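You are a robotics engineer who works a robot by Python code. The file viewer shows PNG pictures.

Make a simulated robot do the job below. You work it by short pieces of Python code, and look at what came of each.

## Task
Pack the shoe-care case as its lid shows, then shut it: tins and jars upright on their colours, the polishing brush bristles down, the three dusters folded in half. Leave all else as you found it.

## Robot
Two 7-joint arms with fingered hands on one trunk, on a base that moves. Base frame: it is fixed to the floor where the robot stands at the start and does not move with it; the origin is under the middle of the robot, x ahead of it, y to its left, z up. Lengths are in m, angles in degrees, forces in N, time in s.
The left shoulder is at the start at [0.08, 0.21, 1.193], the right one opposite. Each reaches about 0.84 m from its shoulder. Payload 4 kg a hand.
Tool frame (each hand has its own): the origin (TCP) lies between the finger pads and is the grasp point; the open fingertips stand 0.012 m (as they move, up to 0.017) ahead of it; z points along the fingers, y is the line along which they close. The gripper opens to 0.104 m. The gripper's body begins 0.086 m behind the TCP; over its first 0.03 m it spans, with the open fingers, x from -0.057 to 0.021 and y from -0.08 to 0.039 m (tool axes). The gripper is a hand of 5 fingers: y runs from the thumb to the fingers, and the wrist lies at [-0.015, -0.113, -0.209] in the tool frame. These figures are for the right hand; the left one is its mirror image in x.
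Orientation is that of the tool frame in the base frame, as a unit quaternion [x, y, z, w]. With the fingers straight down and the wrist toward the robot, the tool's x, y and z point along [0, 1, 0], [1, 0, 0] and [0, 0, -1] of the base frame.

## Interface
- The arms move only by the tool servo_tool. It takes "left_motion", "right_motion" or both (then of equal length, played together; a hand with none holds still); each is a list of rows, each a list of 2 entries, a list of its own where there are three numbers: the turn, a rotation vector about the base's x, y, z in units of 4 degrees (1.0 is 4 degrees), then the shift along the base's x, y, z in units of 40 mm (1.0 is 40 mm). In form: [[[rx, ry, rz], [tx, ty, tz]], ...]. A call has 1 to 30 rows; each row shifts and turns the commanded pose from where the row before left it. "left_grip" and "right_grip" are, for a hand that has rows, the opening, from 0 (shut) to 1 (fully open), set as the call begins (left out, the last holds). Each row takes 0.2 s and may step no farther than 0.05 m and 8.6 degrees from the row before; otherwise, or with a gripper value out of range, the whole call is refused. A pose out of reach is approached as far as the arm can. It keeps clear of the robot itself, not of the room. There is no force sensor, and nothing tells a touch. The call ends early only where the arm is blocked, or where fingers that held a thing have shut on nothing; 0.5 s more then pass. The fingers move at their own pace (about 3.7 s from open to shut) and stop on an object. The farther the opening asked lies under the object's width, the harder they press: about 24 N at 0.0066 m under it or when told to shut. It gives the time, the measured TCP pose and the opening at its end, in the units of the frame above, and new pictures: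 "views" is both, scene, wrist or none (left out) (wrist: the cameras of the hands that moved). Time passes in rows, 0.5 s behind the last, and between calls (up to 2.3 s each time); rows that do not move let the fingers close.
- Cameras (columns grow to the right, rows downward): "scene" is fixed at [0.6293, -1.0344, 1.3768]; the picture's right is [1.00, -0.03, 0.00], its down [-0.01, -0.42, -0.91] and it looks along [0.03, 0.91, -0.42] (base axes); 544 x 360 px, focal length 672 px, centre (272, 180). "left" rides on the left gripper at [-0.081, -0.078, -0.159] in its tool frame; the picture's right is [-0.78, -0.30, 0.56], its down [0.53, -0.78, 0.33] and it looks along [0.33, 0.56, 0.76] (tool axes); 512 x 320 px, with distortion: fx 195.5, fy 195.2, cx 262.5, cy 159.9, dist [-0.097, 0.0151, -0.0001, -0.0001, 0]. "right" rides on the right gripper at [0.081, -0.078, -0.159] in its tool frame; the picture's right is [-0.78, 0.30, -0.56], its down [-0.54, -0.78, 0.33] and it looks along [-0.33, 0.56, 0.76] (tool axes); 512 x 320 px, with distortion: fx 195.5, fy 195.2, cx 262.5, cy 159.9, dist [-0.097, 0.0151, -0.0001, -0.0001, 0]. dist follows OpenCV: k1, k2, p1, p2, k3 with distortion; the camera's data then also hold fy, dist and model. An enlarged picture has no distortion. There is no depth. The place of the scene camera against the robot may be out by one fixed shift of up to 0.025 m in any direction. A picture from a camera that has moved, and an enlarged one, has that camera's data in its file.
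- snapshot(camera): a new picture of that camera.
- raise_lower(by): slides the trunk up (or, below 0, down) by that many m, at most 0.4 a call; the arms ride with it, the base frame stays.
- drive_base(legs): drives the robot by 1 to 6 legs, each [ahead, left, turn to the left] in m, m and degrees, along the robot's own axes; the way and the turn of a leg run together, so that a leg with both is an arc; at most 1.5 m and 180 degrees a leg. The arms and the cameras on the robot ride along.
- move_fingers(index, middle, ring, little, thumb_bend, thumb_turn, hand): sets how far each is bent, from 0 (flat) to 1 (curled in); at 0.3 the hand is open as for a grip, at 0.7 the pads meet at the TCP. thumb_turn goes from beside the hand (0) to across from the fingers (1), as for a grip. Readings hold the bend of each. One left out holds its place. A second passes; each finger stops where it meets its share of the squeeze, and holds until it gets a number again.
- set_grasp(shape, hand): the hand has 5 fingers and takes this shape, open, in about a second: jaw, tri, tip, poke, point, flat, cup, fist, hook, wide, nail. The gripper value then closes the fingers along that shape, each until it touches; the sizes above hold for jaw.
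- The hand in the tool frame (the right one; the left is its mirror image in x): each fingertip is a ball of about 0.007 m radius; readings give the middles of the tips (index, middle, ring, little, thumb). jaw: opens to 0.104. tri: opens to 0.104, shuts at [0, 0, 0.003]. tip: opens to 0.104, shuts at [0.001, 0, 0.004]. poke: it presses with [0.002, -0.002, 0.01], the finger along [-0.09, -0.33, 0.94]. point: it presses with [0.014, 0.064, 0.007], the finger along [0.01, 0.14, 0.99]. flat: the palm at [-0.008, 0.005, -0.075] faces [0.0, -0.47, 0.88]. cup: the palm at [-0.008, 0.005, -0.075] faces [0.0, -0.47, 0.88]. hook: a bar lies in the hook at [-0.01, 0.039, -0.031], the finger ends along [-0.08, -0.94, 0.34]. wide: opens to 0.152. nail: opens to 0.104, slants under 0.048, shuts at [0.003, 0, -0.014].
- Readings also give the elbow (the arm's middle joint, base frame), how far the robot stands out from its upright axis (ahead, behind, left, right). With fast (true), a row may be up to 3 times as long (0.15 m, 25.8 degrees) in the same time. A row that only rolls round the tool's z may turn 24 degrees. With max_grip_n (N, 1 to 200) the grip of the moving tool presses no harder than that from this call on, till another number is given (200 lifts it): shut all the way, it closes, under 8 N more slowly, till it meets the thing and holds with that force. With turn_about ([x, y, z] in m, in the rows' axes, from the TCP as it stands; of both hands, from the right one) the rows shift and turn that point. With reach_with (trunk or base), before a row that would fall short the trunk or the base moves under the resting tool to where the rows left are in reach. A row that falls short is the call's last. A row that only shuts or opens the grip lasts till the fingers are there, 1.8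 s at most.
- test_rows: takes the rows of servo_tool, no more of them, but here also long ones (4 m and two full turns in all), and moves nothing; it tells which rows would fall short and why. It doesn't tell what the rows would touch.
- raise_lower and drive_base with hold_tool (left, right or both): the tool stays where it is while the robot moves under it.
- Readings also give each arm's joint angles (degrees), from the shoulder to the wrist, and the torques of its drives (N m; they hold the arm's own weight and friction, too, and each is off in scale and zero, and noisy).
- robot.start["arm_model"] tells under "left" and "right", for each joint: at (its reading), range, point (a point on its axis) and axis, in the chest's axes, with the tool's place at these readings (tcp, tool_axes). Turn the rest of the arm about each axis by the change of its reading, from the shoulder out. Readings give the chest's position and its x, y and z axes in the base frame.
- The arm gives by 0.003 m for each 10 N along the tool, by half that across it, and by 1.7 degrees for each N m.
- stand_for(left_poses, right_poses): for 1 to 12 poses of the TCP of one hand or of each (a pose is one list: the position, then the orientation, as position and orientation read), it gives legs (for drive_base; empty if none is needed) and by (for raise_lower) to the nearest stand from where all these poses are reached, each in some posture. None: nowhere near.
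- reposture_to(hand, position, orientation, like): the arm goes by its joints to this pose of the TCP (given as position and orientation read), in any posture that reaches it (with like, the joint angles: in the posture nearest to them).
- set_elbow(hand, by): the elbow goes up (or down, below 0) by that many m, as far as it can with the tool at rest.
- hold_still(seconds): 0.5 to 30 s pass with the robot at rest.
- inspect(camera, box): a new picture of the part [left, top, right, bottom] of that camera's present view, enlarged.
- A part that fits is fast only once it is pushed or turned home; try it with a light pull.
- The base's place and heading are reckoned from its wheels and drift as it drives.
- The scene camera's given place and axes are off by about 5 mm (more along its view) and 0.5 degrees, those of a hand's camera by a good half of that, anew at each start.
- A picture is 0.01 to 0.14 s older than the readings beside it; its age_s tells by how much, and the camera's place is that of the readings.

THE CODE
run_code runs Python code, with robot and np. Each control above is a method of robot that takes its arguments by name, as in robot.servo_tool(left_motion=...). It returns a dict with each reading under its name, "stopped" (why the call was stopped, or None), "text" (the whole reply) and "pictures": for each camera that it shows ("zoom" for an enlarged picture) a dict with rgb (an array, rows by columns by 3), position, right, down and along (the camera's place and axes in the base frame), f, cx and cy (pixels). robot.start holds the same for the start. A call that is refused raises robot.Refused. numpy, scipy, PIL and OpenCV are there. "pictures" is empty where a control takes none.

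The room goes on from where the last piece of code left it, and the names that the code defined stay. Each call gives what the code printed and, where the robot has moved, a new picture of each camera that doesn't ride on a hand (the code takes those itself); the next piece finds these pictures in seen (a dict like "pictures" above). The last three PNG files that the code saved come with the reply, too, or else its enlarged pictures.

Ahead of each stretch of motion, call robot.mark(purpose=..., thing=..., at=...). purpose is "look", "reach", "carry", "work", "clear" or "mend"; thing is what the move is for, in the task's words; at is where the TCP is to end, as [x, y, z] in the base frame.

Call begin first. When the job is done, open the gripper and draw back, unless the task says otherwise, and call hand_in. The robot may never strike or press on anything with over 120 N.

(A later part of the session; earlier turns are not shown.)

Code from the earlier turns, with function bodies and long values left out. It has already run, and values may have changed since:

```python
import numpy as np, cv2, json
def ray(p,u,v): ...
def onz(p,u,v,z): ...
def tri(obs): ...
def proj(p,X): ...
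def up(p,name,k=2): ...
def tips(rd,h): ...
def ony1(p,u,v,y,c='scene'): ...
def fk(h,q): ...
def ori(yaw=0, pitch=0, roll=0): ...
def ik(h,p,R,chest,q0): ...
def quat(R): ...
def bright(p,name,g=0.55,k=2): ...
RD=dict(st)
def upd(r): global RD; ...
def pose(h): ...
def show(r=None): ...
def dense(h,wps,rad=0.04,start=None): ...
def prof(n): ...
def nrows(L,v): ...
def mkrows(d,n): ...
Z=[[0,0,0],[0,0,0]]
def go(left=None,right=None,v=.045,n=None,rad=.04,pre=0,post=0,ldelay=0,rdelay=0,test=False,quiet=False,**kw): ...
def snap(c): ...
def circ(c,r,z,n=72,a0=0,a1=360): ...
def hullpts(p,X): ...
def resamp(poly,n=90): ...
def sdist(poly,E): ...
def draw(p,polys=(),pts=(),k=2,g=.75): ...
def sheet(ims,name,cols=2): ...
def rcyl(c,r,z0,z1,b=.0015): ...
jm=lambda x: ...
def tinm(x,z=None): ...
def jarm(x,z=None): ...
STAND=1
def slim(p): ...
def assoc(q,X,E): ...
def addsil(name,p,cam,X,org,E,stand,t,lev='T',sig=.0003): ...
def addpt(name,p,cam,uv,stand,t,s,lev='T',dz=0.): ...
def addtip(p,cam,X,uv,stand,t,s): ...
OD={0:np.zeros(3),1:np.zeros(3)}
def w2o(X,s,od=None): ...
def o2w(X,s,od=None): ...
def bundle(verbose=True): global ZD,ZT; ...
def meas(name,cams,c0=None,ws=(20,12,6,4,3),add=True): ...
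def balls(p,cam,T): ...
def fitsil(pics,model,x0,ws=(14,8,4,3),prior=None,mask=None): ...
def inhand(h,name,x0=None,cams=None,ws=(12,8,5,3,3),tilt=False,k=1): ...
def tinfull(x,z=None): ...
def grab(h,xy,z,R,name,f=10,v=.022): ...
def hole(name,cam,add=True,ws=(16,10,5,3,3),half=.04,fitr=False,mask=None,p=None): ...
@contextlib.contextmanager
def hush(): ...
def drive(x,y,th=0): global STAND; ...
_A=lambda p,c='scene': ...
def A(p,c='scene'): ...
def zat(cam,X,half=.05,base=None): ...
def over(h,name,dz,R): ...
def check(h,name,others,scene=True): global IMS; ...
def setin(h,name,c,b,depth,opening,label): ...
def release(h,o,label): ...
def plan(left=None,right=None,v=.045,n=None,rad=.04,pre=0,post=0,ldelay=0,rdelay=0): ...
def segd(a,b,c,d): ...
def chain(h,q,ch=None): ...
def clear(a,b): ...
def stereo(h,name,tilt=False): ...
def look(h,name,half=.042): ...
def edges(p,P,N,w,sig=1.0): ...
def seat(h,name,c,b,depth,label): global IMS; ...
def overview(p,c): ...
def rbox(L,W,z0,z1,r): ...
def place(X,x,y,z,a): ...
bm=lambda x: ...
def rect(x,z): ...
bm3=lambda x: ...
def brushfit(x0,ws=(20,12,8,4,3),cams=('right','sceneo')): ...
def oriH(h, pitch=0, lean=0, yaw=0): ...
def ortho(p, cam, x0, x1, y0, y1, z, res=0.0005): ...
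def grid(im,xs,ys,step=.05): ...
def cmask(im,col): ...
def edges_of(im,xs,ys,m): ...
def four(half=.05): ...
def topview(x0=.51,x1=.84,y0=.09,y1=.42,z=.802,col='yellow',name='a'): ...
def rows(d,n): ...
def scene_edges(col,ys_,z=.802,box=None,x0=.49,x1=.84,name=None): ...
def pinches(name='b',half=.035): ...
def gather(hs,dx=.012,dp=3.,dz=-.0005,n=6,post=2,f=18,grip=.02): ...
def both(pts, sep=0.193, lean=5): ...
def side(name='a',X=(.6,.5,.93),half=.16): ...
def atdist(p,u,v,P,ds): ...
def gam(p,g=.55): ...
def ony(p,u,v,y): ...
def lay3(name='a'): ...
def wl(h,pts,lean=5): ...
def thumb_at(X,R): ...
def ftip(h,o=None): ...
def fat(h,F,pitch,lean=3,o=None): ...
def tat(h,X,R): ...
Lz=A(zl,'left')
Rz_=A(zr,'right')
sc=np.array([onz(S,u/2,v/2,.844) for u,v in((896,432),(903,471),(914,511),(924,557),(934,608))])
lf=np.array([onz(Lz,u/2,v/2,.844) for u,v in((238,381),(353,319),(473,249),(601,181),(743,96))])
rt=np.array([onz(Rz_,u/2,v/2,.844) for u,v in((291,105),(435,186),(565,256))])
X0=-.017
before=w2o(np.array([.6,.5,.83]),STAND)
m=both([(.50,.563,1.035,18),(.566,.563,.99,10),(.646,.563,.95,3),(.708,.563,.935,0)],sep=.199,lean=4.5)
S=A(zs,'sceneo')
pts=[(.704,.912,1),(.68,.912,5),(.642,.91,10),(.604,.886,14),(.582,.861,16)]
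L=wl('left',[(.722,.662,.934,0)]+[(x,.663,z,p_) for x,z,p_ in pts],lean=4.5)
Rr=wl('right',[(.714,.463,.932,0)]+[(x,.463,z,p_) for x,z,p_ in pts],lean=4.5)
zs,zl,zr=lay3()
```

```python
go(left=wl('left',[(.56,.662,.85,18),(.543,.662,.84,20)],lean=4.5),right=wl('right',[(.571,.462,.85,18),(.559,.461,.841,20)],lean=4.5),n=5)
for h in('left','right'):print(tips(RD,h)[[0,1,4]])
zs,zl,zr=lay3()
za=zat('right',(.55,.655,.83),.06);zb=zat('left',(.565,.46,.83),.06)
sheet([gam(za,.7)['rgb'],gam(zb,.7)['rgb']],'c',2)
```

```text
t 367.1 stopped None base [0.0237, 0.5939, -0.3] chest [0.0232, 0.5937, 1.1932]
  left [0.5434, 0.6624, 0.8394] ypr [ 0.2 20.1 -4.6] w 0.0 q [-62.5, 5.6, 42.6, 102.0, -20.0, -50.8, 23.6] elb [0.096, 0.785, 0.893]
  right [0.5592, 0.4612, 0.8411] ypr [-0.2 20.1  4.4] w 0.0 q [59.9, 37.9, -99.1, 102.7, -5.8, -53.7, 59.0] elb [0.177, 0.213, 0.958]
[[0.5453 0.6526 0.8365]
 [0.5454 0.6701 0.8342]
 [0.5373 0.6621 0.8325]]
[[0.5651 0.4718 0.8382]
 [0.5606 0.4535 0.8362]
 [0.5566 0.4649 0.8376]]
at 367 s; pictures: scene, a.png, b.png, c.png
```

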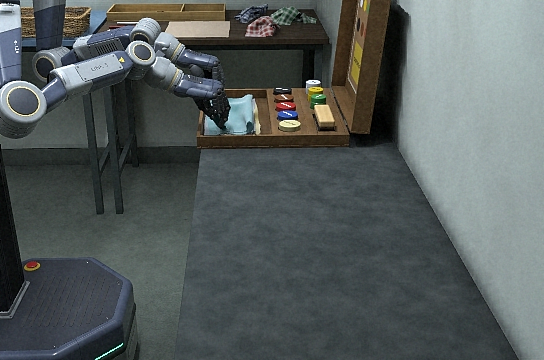

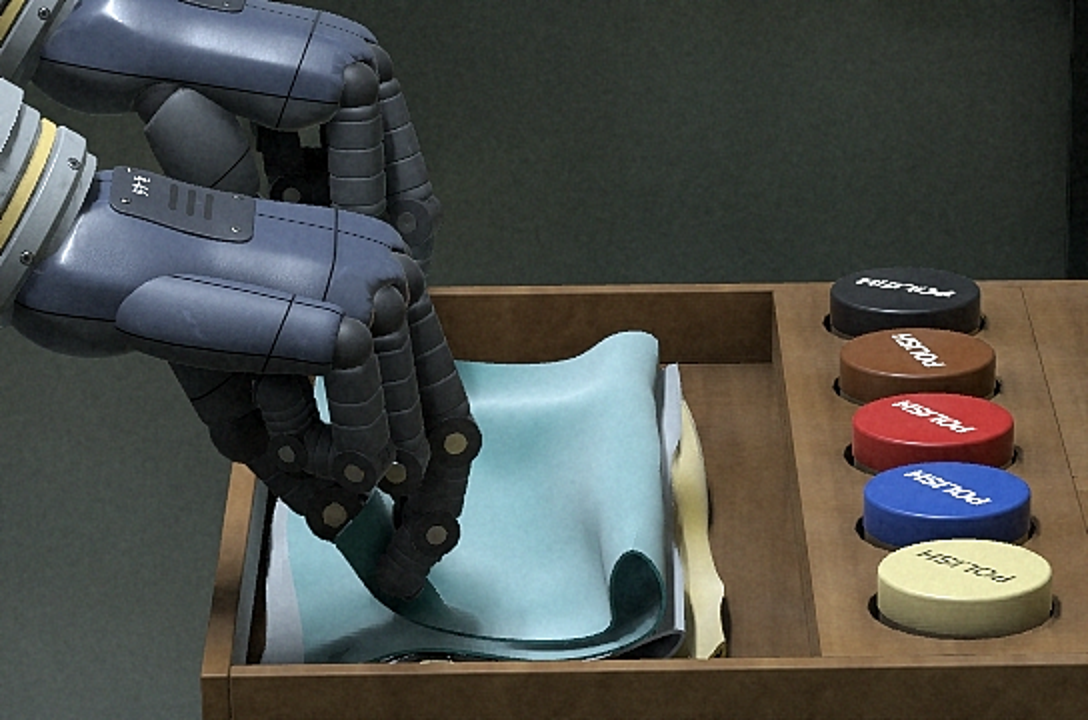

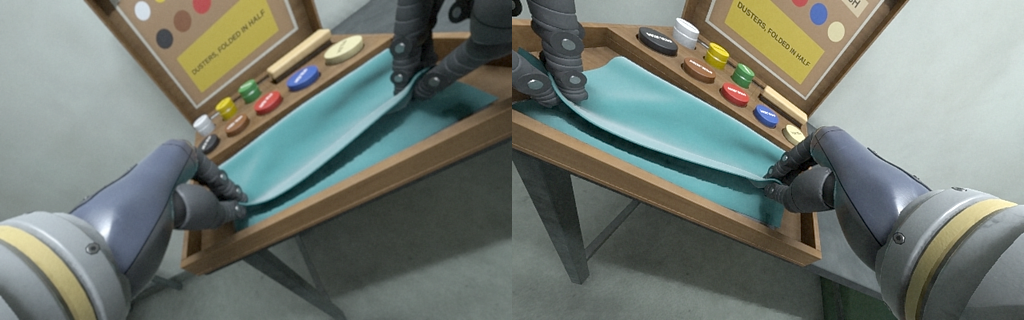

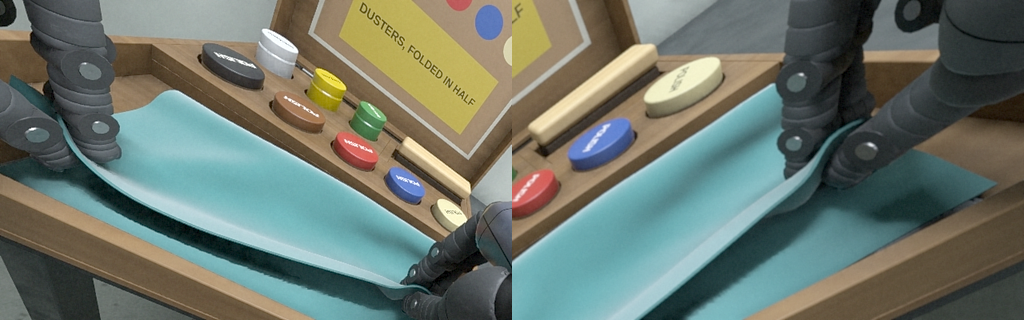

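```python
robot.mark(purpose='clear',thing='teal duster',at=[.548,.662,.87])
mv=[[[0,.1,0],[.0003/.04,0,.002/.04]]]*2+[[[0,.2,0],[.0005/.04,0,.0045/.04]]]*6
upd(robot.servo_tool(left_motion=mv,right_motion=mv,left_grip=.42,right_grip=.42));show()
for h in('left','right'):print(tips(RD,h)[[0,1,4]])
zs,zl,zr=lay3()
za=zat('right',(.56,.655,.83),.07);zb=zat('left',(.575,.46,.83),.07)
sheet([gam(za,.7)['rgb'],gam(zb,.7)['rgb']],'c',2)
```

```text
t 369.2 stopped None base [0.0237, 0.5939, -0.3] chest [0.0235, 0.5935, 1.1932]
  left [0.547, 0.6625, 0.8709] ypr [ 0.1 14.2 -4.5] w 0.0444 q [-57.9, 15.2, 42.8, 104.1, -17.3, -63.7, 12.5] elb [0.124, 0.742, 0.9]
  right [0.5631, 0.4611, 0.8715] ypr [-0.2 14.8  4.3] w 0.0432 q [52.7, 44.2, -90.5, 104.4, 7.4, -62.8, 55.0] elb [0.211, 0.205, 0.978]
[[0.5763 0.6532 0.8746]
 [0.5766 0.6711 0.8733]
 [0.5195 0.6628 0.8609]]
[[0.5917 0.4691 0.8756]
 [0.5927 0.453  0.8743]
 [0.5346 0.4613 0.8611]]
at 369 s; pictures: scene, a.png, b.png, c.png
```

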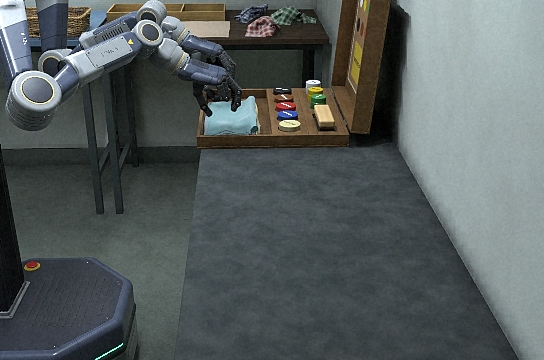

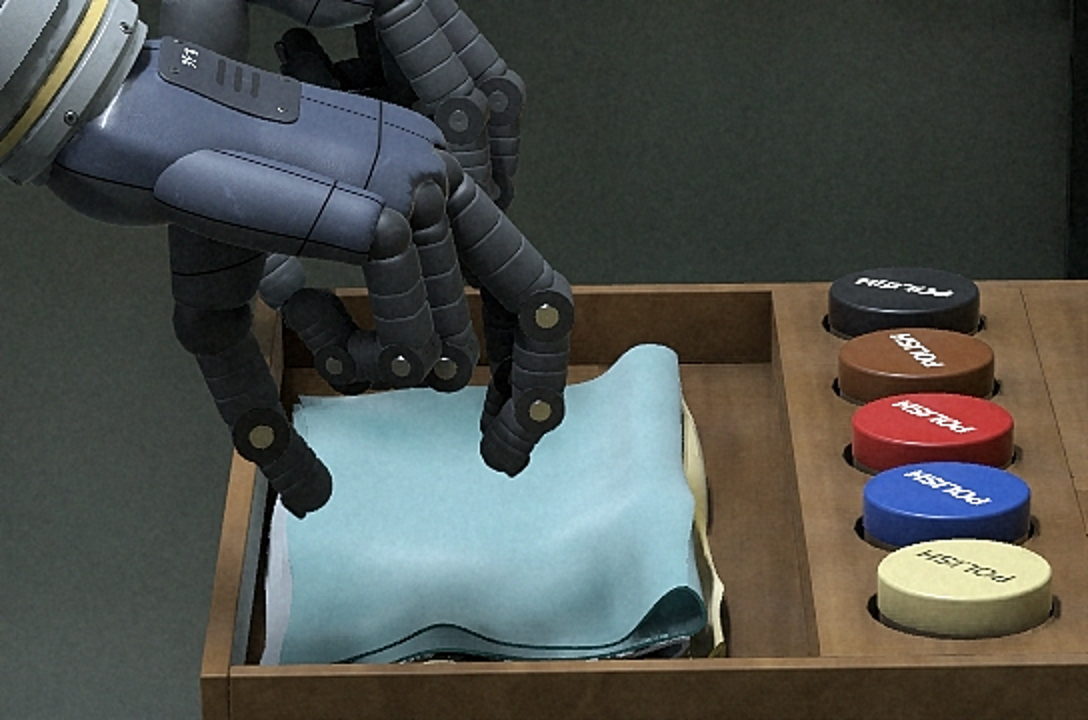

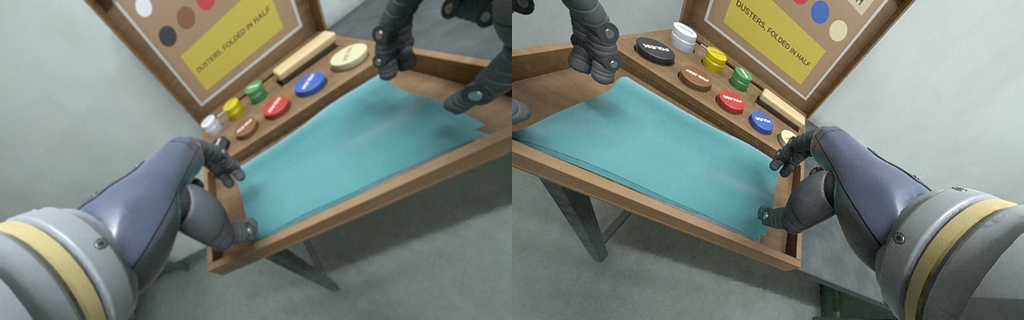

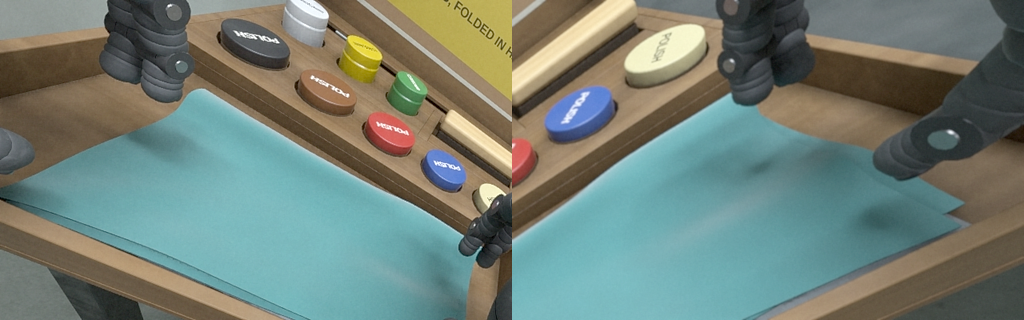

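```python
S=A(zs,'sceneo');zh=zat('sceneo',(.86,.42,.86),.06);up(gam(zh,.7),'a')
hinge0=np.array([.855,.832]);H0=np.array([.907,1.212]);yh=.571
rad0=np.linalg.norm(H0-hinge0);a0=np.degrees(np.arctan2(*(H0-hinge0)[::-1]));print(rad0,a0)
for bx in(.024,.06,.09):
  ch=np.array([bx,.594,1.194]);q=np.array(RD['right_joint angles']);print('base',bx)
  for a,pt in zip(np.linspace(a0,a0+94,6),np.linspace(45,55,6)):
    X=np.array([hinge0[0]+rad0*np.cos(np.radians(a)),yh,hinge0[1]+rad0*np.sin(np.radians(a))])
    q,e=ik('right',X,oriH('right',pt,0),ch,q);c=chain('right',q,ch);print(X.round(3),q.round(),round(e,2),c['el'].round(2),c['wr'].round(2))
print(robot.stand_for(right_poses=[[.907,yh,1.212]+quat(oriH('right',45,0)),[.62,yh,1.13]+quat(oriH('right',50,0)),[.47,yh,.855]+quat(oriH('right',55,0))])['text'])
```

```text
0.38354139281177985 82.20792192178156
base 0.024
[0.907 0.571 1.212] [-14.  97. -72.   4.  24. -24.  49.] 0.89 [0.4  0.44 1.23] [0.67 0.55 1.28]
[0.782 0.571 1.208] [ 10.  89. -71.  64.   9. -57.  66.] 0.0 [0.39 0.31 1.18] [0.55 0.56 1.27]
[0.664 0.571 1.165] [ 19.  80. -76.  96.  -1. -76.  74.] 0.0 [0.37 0.27 1.14] [0.43 0.56 1.22]
[0.567 0.571 1.086] [ 23.  69. -92. 114. -18. -90.  83.] 0.0 [0.35 0.26 1.09] [0.33 0.56 1.13]
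[0.501 0.571 0.979] [  24.   58. -116.  113.  -39. -100.   98.] 0.0 [0.33 0.26 1.04] [0.27 0.56 1.01]
[0.472 0.571 0.857] [  22.   46. -131.   94.  -50. -102.  115.] 0.0 [0.31 0.29 1.  ] [0.24 0.56 0.88]
base 0.06
[0.907 0.571 1.212] [ -4.  95. -73.  27.  18. -37.  57.] 0.0 [0.44 0.39 1.21] [0.68 0.56 1.28]
[0.782 0.571 1.208] [ 13.  89. -73.  74.   9. -63.  68.] 0.0 [0.43 0.3  1.18] [0.55 0.56 1.27]
[0.664 0.571 1.165] [ 20.  81. -78. 103.  -0. -83.  76.] 0.0 [0.41 0.26 1.14] [0.43 0.56 1.22]
[0.567 0.571 1.086] [ 21.  71. -95. 120. -18. -98.  85.] 0.0 [0.39 0.26 1.1 ] [0.33 0.56 1.13]
[0.501 0.571 0.979] [  20.   59. -121.  117.  -38. -109.  100.] 0.0 [0.38 0.28 1.05] [0.27 0.56 1.01]
[0.472 0.571 0.857] [  17.   47. -136.   97.  -47. -111.  117.] 0.0 [0.35 0.3  1.  ] [0.24 0.56 0.88]
base 0.09
[0.907 0.571 1.212] [  2.  92. -71.  42.  15. -45.  60.] 0.0 [0.47 0.36 1.2 ] [0.68 0.56 1.28]
[0.782 0.571 1.208] [ 15.  87. -71.  82.   8. -69.  68.] 0.0 [0.45 0.29 1.17] [0.55 0.56 1.27]
[0.664 0.571 1.165] [ 20.  80. -78. 109.  -1. -88.  75.] 0.0 [0.44 0.27 1.14] [0.43 0.56 1.22]
[0.567 0.571 1.086] [  19.   70.  -97.  124.  -20. -105.   85.] 0.0 [0.43 0.27 1.09] [0.33 0.56 1.13]
[0.501 0.571 0.979] [  20.   54. -123.  120.  -45. -113.   95.] 0.0 [0.4  0.29 1.03] [0.27 0.56 1.01]
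[0.472 0.571 0.857] [  20.   42. -138.   99.  -54. -113.  113.] 0.0 [0.36 0.3  0.98] [0.24 0.56 0.88]
Traceback (most recent call last):
  File "code158", line 9, in <module>
    print(robot.stand_for(right_poses=[[.907,yh,1.212]+quat(oriH('right',45,0)),[.62,yh,1.13]+quat(oriH('right',50,0)),[.47,yh,.855]+quat(oriH('right',55,0))])['text'])
                                       ~~~~~~~~~~~~~~~^~~~~~~~~~~~~~~~~~~~~~~~~
ValueError: operands could not be broadcast together with shapes (3,) (4,)
at 369 s; pictures: a.png
```

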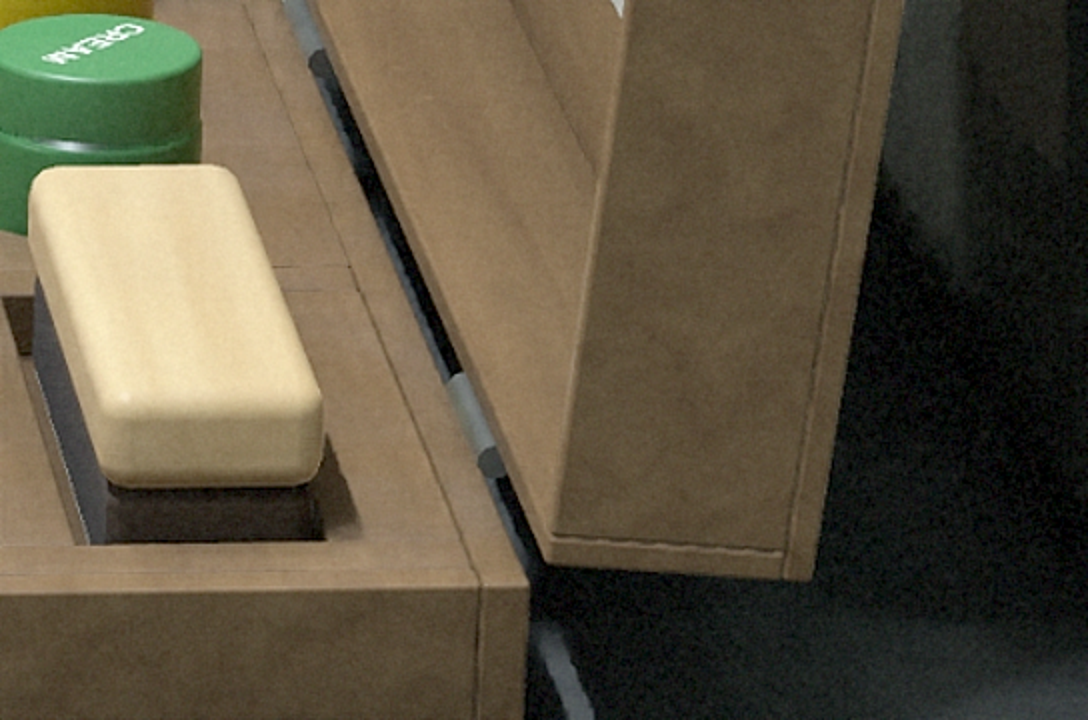

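```python
S=A(zh,'sceneo');c0=onz(S,527/2,586/2,ZD);print('back corner',c0,'lid corner',ony(S,550/2,565/2,c0[1]),'lid top corner',ony(S,812/2,580/2,c0[1]),'lid rim far',ony(S,628/2,2/2,c0[1]))
robot.mark(purpose='reach',thing='lid handle',at=[.907,yh,1.212])
L=[((.54,.69,.93),oriH('left',22,4)),((.43,.85,1.0),oriH('left',52,0))]
Rr=[((.575,.475,.95),oriH('right',22,3)),((.70,yh,1.19),oriH('right',45,0))]
t=go(left=L,right=Rr,n=12,rad=.04,test=True)
if 'every row' in t['text']:
    go(left=L,right=Rr,n=12,rad=.04,right_grip=.36)
    zc=zat('sceneo',(.68,.57,.83),.125);up(zc,'a')
    zl=zat('left',(.88,yh,1.15),.16);zr=zat('right',(.88,yh,1.17),.09);up(zl,'b');up(zr,'c')
```

```text
back corner [0.8542 0.3901 0.8324] lid corner [0.8578 0.3901 0.836 ] lid top corner [0.9007 0.3901 0.8328] lid rim far [0.8655 0.3901 0.9308]
12 rows: every row is in reach
left fingertips at the last pose, as now bent (base frame): [[0.451, 0.841, 1.02], [0.451, 0.859, 1.02], [0.382, 0.875, 1.028], [0.376, 0.886, 1.031], [0.414, 0.85, 0.974]]
right fingertips at the last pose, as now bent (base frame): [[0.723, 0.579, 1.208], [0.723, 0.563, 1.208], [0.656, 0.546, 1.225], [0.65, 0.535, 1.228], [0.68, 0.571, 1.167]]
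t 372.7 stopped None base [0.0237, 0.5939, -0.3] chest [0.0232, 0.5949, 1.1944]
  left [0.4299, 0.8508, 0.9993] ypr [ 0.1 52.2 -0.2] w 0.0444 q [-28.2, -45.4, 33.5, 135.3, -21.3, -7.5, 44.4] elb [-0.102, 0.901, 0.996]
  right [0.6993, 0.5712, 1.1899] ypr [ 0.3 44.8 -0. ] w 0.038 q [13.3, 78.8, -63.4, 86.1, 3.7, -72.8, 60.4] elb [0.381, 0.299, 1.127]
at 373 s; pictures: scene, a.png, b.png, c.png
```

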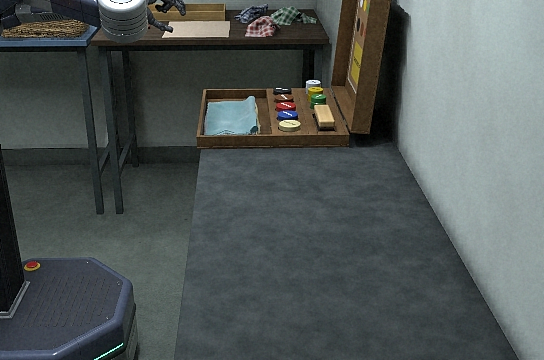

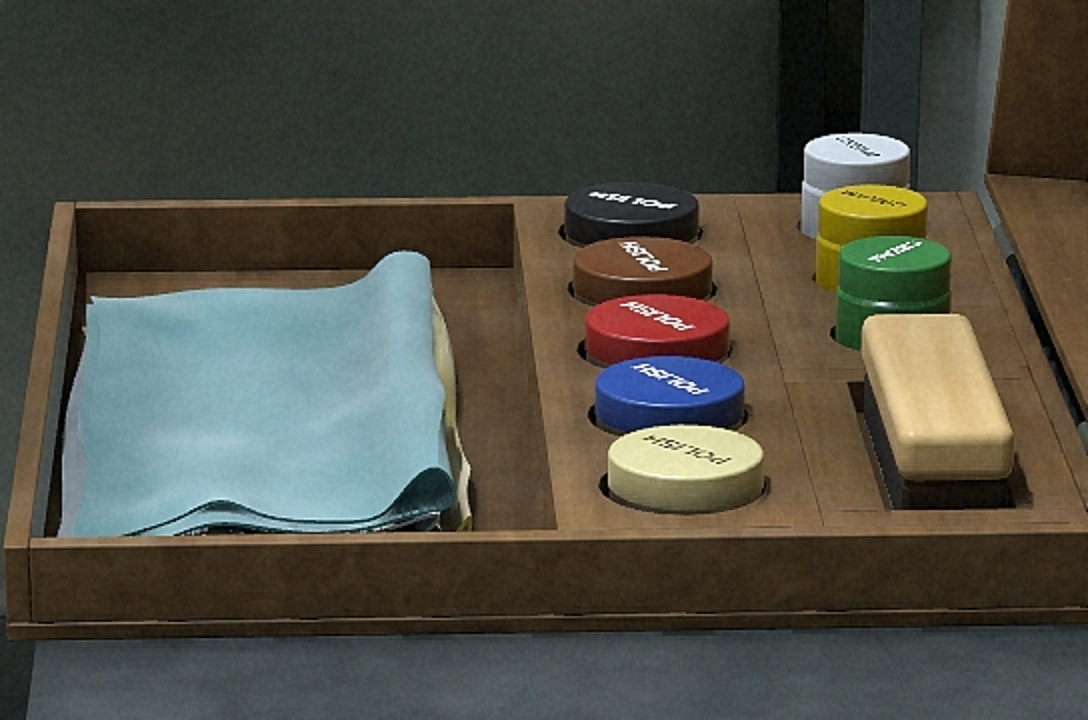

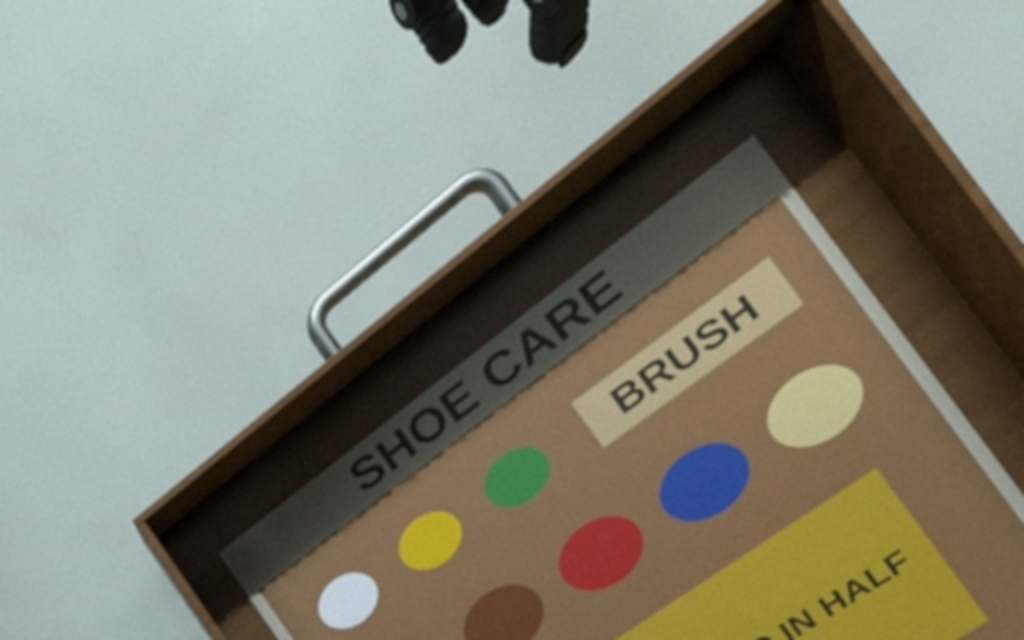

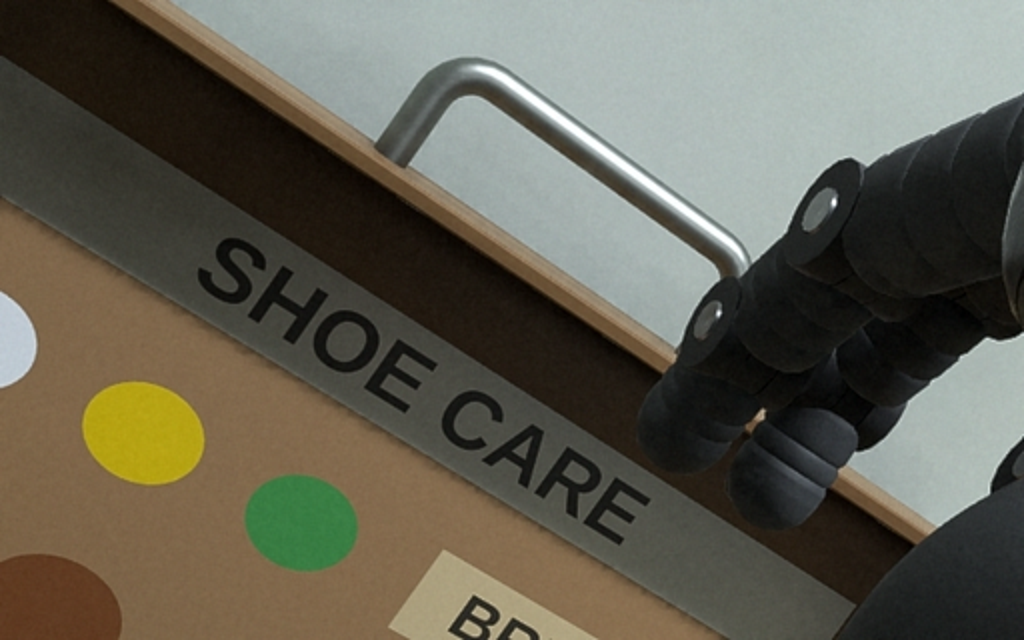

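```python
Lz,Rz_=A(zl,'left'),A(zr,'right')
B1,r1=tri([(Lz,317/2,320/2),(Rz_,468/2,76/2)]);B2,r2=tri([(Lz,484/2,179/2),(Rz_,735/2,262/2)]);print(B1,r1,B2,r2)
def onx(p,u,v,x):
    o,d=ray(p,u,v);return o+d*(x-o[0])/d[0]
for x in(.90,.907,.914):print(x,onx(Lz,398/2,242/2,x),onx(Rz_,605/2,160/2,x))
print(tri([(Lz,348/2,601/2),(Rz_,-25/2,335/2)]),tri([(Lz,430/2,541/2),(Rz_,143/2,433/2)]),tri([(Lz,517/2,477/2),(Rz_,301/2,523/2)]))
drive(0.075,0.594,-0.3)
zl=zat('left',(.90,yh,1.2),.08);zr=zat('right',(.90,yh,1.2),.06);up(zl,'b');up(zr,'c');zh=zat('sceneo',(.86,.42,.86),.06)
```

```text
[0.9176 0.6134 1.2102] [0.0009, 0.0009] [0.9183 0.5206 1.2111] [0.0016, 0.0016]
0.9 [0.9    0.5699 1.2097] [0.9    0.5736 1.2146]
0.907 [0.907  0.5677 1.2116] [0.907  0.5721 1.214 ]
0.914 [0.914  0.5656 1.2135] [0.914  0.5707 1.2134]
(array([0.9177, 0.6773, 1.0792]), [0.0006, 0.0006]) (array([0.9163, 0.6283, 1.0792]), [0.0004, 0.0004]) (array([0.916 , 0.5789, 1.0794]), [0.0003, 0.0003])
t 374.3 stopped None base [0.069, 0.5935, 0.1] chest [0.0756, 0.596, 1.1944]
  left [0.482, 0.8517, 0.9991] ypr [-0.1 52.2 -0.1] w 0.0444 q [-28.1, -45.4, 33.4, 135.3, -21.3, -7.5, 44.4] elb [-0.051, 0.902, 0.996]
  right [0.7513, 0.5722, 1.1895] ypr [ 0.3 44.7  0. ] w 0.038 q [13.3, 78.8, -63.4, 86.2, 3.7, -72.9, 60.4] elb [0.433, 0.3, 1.127]
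at 374 s; pictures: scene, b.png, c.png
```

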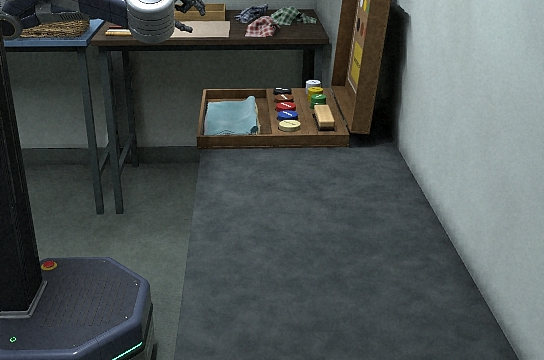

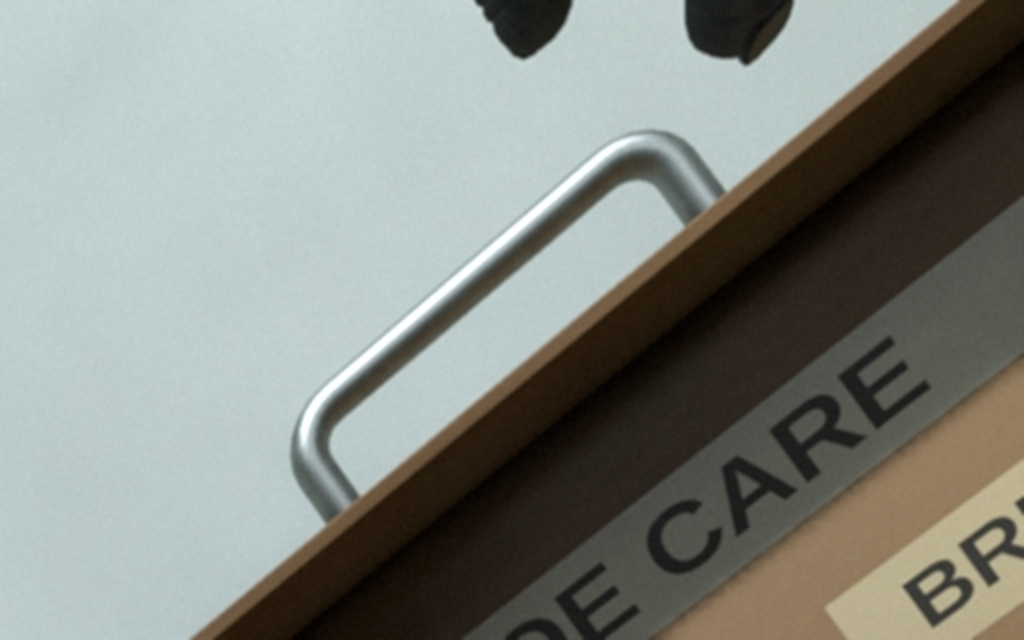

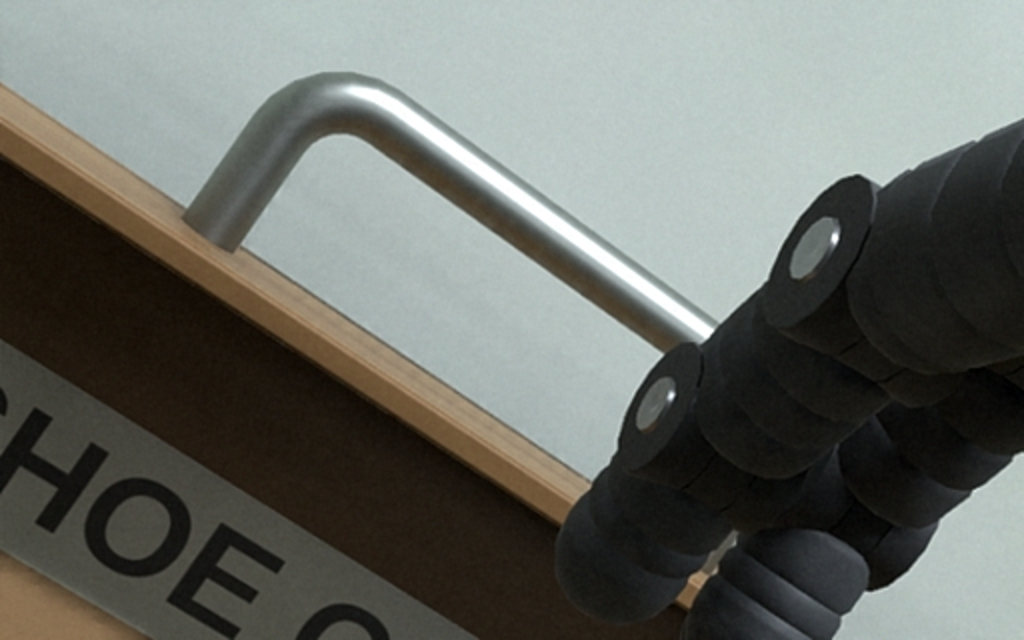

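```python
Lz,Rz_=A(zl,'left'),A(zr,'right')
print(tri([(Lz,311/2,440/2),(Rz_,338/2,102/2)]))
for x in(.91,.917,.924):print(x,onx(Lz,470/2,282/2,x),onx(Rz_,560/2,240/2,x),onx(Lz,651/2,153/2,x))
H0=np.array([.917,1.2135]);hinge0=np.array([.8595,.8325]);yh=.567
rad0=np.linalg.norm(H0-hinge0);a0=np.degrees(np.arctan2(*(H0-hinge0)[::-1]));print(rad0,a0)
def lidwp(da,p0=42,p1=52,tot=94.6,dz=.002):
    a=np.radians(a0+da);R=oriH('right',p0+(p1-p0)*da/tot,0)
    B=np.array([hinge0[0]+rad0*np.cos(a),yh,hinge0[1]+rad0*np.sin(a)])
    return (B+R[:,2]*dz,R)
g=lidwp(0);pre=(g[0]-g[1][:,2]*.045,g[1]);print(g[0],pre[0])
t=go(right=[pre,g]+[lidwp(d) for d in np.linspace(8,94.6,12)],n=28,rad=.01,test=True)
```

```text
(array([0.9163, 0.6129, 1.211 ]), [0.0008, 0.0008])
0.91 [0.91   0.5671 1.2137] [0.91   0.5706 1.2142] [0.91   0.5215 1.2088]
0.917 [0.917  0.5648 1.2157] [0.917  0.5689 1.2135] [0.917  0.5186 1.2108]
0.924 [0.924  0.5624 1.2178] [0.924  0.5671 1.2129] [0.924  0.5157 1.2128]
0.385314481949485 81.41776562537925
[0.9183 0.567  1.212 ] [0.8882 0.567  1.2455]
28 rows: every row is in reach
right fingertips at the last pose, as now bent (base frame): [[0.496, 0.575, 0.876], [0.496, 0.559, 0.876], [0.429, 0.542, 0.887], [0.423, 0.531, 0.889], [0.463, 0.567, 0.836]]
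at 374 s; pictures: scene
```

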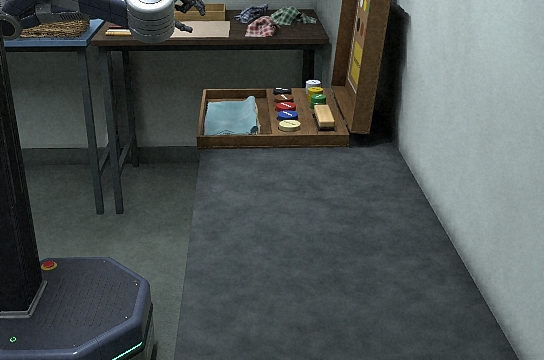

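```python
robot.mark(purpose='reach',thing='lid handle',at=g[0].round(3).tolist())
go(right=[((.865,yh,1.25),oriH('right',43,0)),pre,g],n=10,rad=.02,right_grip=.28,max_grip_n=12)
print(tips(RD,'right')[[0,1,4]])
zl=zat('left',(.915,yh,1.21),.06);zr=zat('right',(.915,yh,1.21),.045);up(zl,'b');up(zr,'c')
print(proj(A(zr,'right'),[[.917,y,1.2135] for y in(.567,.59,.605)])*2)
```

```text
t 376.6 stopped None base [0.0688, 0.5934, 0.1] chest [0.0752, 0.5962, 1.1945]
  left [0.4816, 0.8519, 0.9992] ypr [ 0.1 52.2 -0.2] w 0.0444 q [-28.0, -45.4, 33.4, 135.3, -21.3, -7.4, 44.4] elb [-0.051, 0.902, 0.996]
  right [0.9181, 0.567, 1.2123] ypr [-0.1 41.9  0.2] w 0.028 q [-5.2, 92.5, -57.4, 28.1, 13.3, -40.4, 46.9] elb [0.453, 0.395, 1.197]
[[0.9367 0.5761 1.2233]
 [0.9363 0.5584 1.2231]
 [0.9026 0.567  1.195 ]]
[[523.9049 284.9885]
 [372.7017 192.7514]
 [267.1489 128.362 ]]
at 377 s; pictures: scene, b.png, c.png
```

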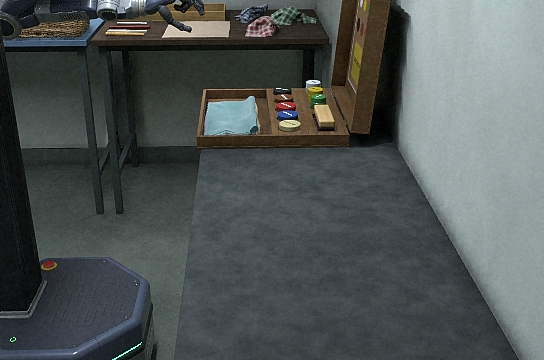

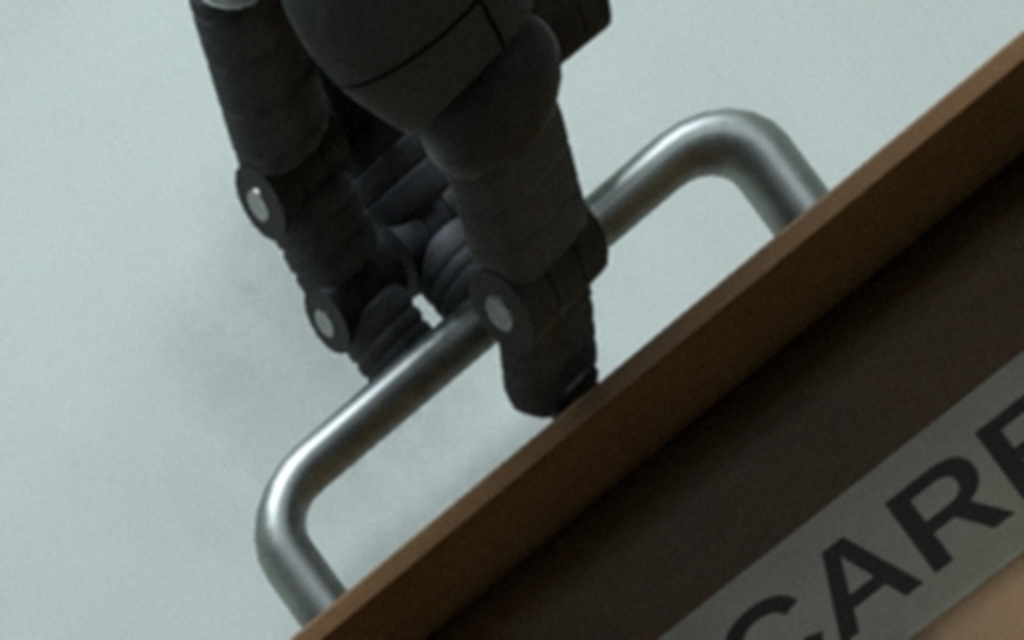

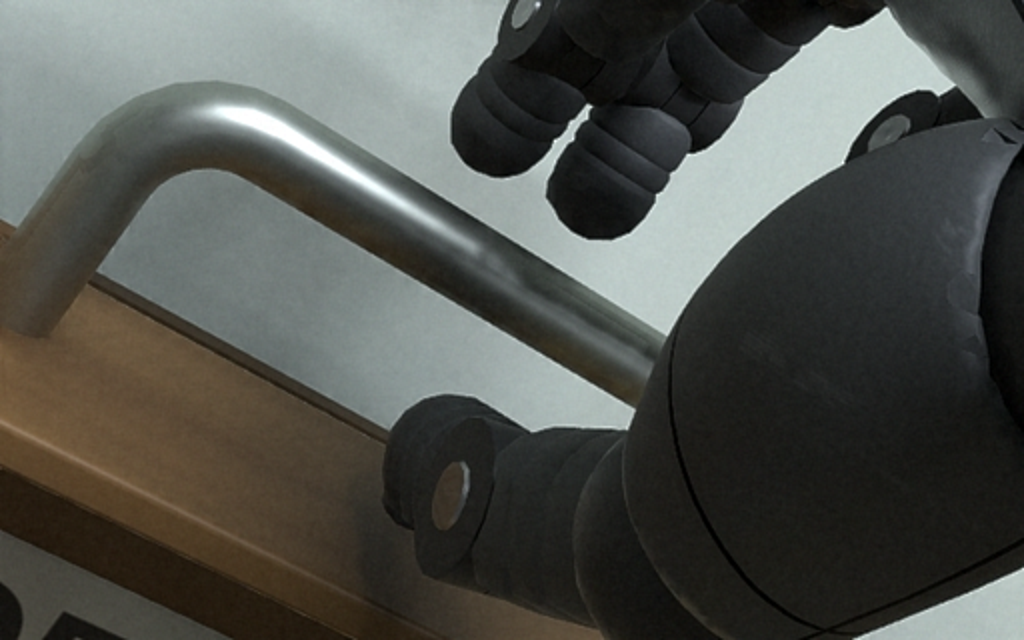

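```python
upd(robot.servo_tool(right_motion=[Z],right_grip=0,max_grip_n=12));print(RD['right_width'],RD['right_fingertips'],RD['stopped'])
tq0=np.array(RD['right_joint torques']) if 'right_joint torques' in RD else [k for k in RD if 'orq' in k];print(tq0)
robot.mark(purpose='work',thing='shut the lid',at=lidwp(94.6)[0].round(3).tolist())
go(right=[lidwp(2),lidwp(4)],n=3)
print(lidwp(4)[0],RD['right_fingertips'])
zh=zat('sceneo',(.86,.42,.86),.06);up(gam(zh,.7),'a');zr=zat('right',pose('right')[0],.045);up(zr,'c')
```

```text
0.0016 [[0.0073, 0.0035, 0.003], [-0.0088, 0.0044, 0.0028], [-0.0254, -0.0061, -0.0643], [-0.0361, -0.0074, -0.0682], [-0.0002, -0.0106, 0.0028]] None
[ 1.03 30.85  3.22  4.56 -1.3   1.55  0.07]
t 380.1 stopped None base [0.0688, 0.5934, 0.1] chest [0.0779, 0.5964, 1.1943]
  left [0.4829, 0.8522, 0.9987] ypr [ 0.1 52.1 -0.1] w 0.0444 q [-27.8, -45.7, 33.3, 135.5, -21.3, -7.3, 44.4] elb [-0.052, 0.901, 0.997]
  right [0.8913, 0.5665, 1.2172] ypr [ 0.  42.5 -0.1] w 0.0008 q [0.4, 90.2, -59.3, 42.7, 12.4, -48.3, 50.5] elb [0.452, 0.365, 1.186]
[0.8916 0.567  1.2151] [[0.0081, 0.0032, 0.0035], [-0.0086, 0.0025, 0.0031], [-0.0243, -0.0038, -0.0652], [-0.0374, -0.0048, -0.0715], [0.0011, -0.014, 0.0041]]
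at 380 s; pictures: scene, a.png, c.png
```

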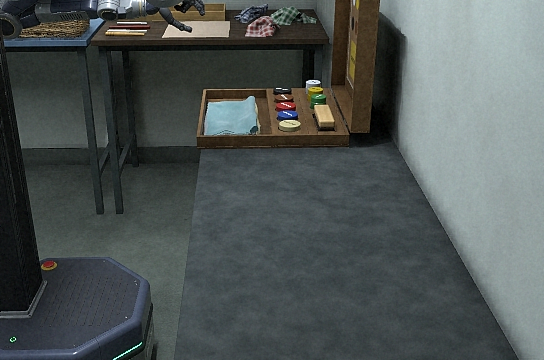

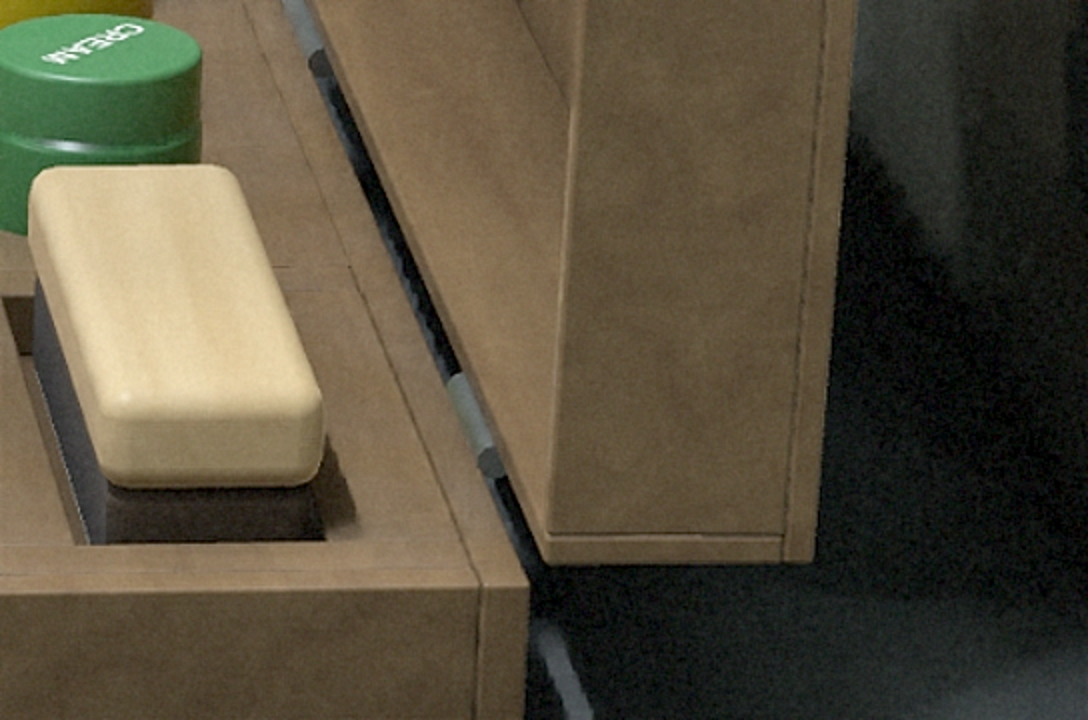

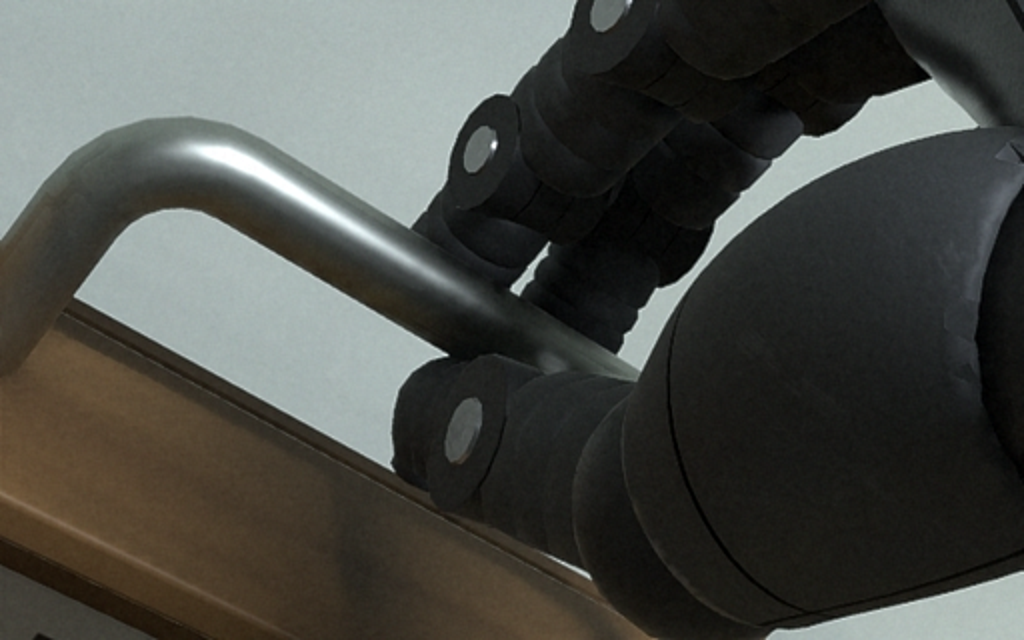

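```python
go(right=[lidwp(d) for d in np.linspace(9,85,13)],n=18,rad=.015)
print(lidwp(85)[0],RD['right_fingertips'])
zc=zat('sceneo',(.66,.5,.87),.15);up(zc,'a');zr=zat('right',pose('right')[0]+[.03,0,-.02],.08);up(zr,'c');zs=zat('sceneo',(.49,.55,.89),.06);up(gam(zs,.7),'b')
```

```text
t 384.2 stopped None base [0.0689, 0.5934, 0.1] chest [0.0759, 0.5956, 1.1942]
  left [0.4824, 0.8514, 0.9989] ypr [-0.1 52.1 -0.1] w 0.0444 q [-28.2, -45.4, 33.5, 135.3, -21.3, -7.5, 44.4] elb [-0.051, 0.902, 0.996]
  right [0.4882, 0.5642, 0.9276] ypr [-0.5 51.3  0.2] w 0.0 q [34.1, 41.1, -129.0, 113.6, -56.8, -100.3, 95.0] elb [0.314, 0.256, 0.976]
[0.4865 0.567  0.9217] [[0.0096, 0.0065, 0.0057], [-0.0078, 0.0073, 0.0048], [-0.0243, -0.0038, -0.0652], [-0.0374, -0.0048, -0.0715], [-0.0008, -0.0101, 0.0027]]
at 384 s; pictures: scene, a.png, c.png, b.png
```

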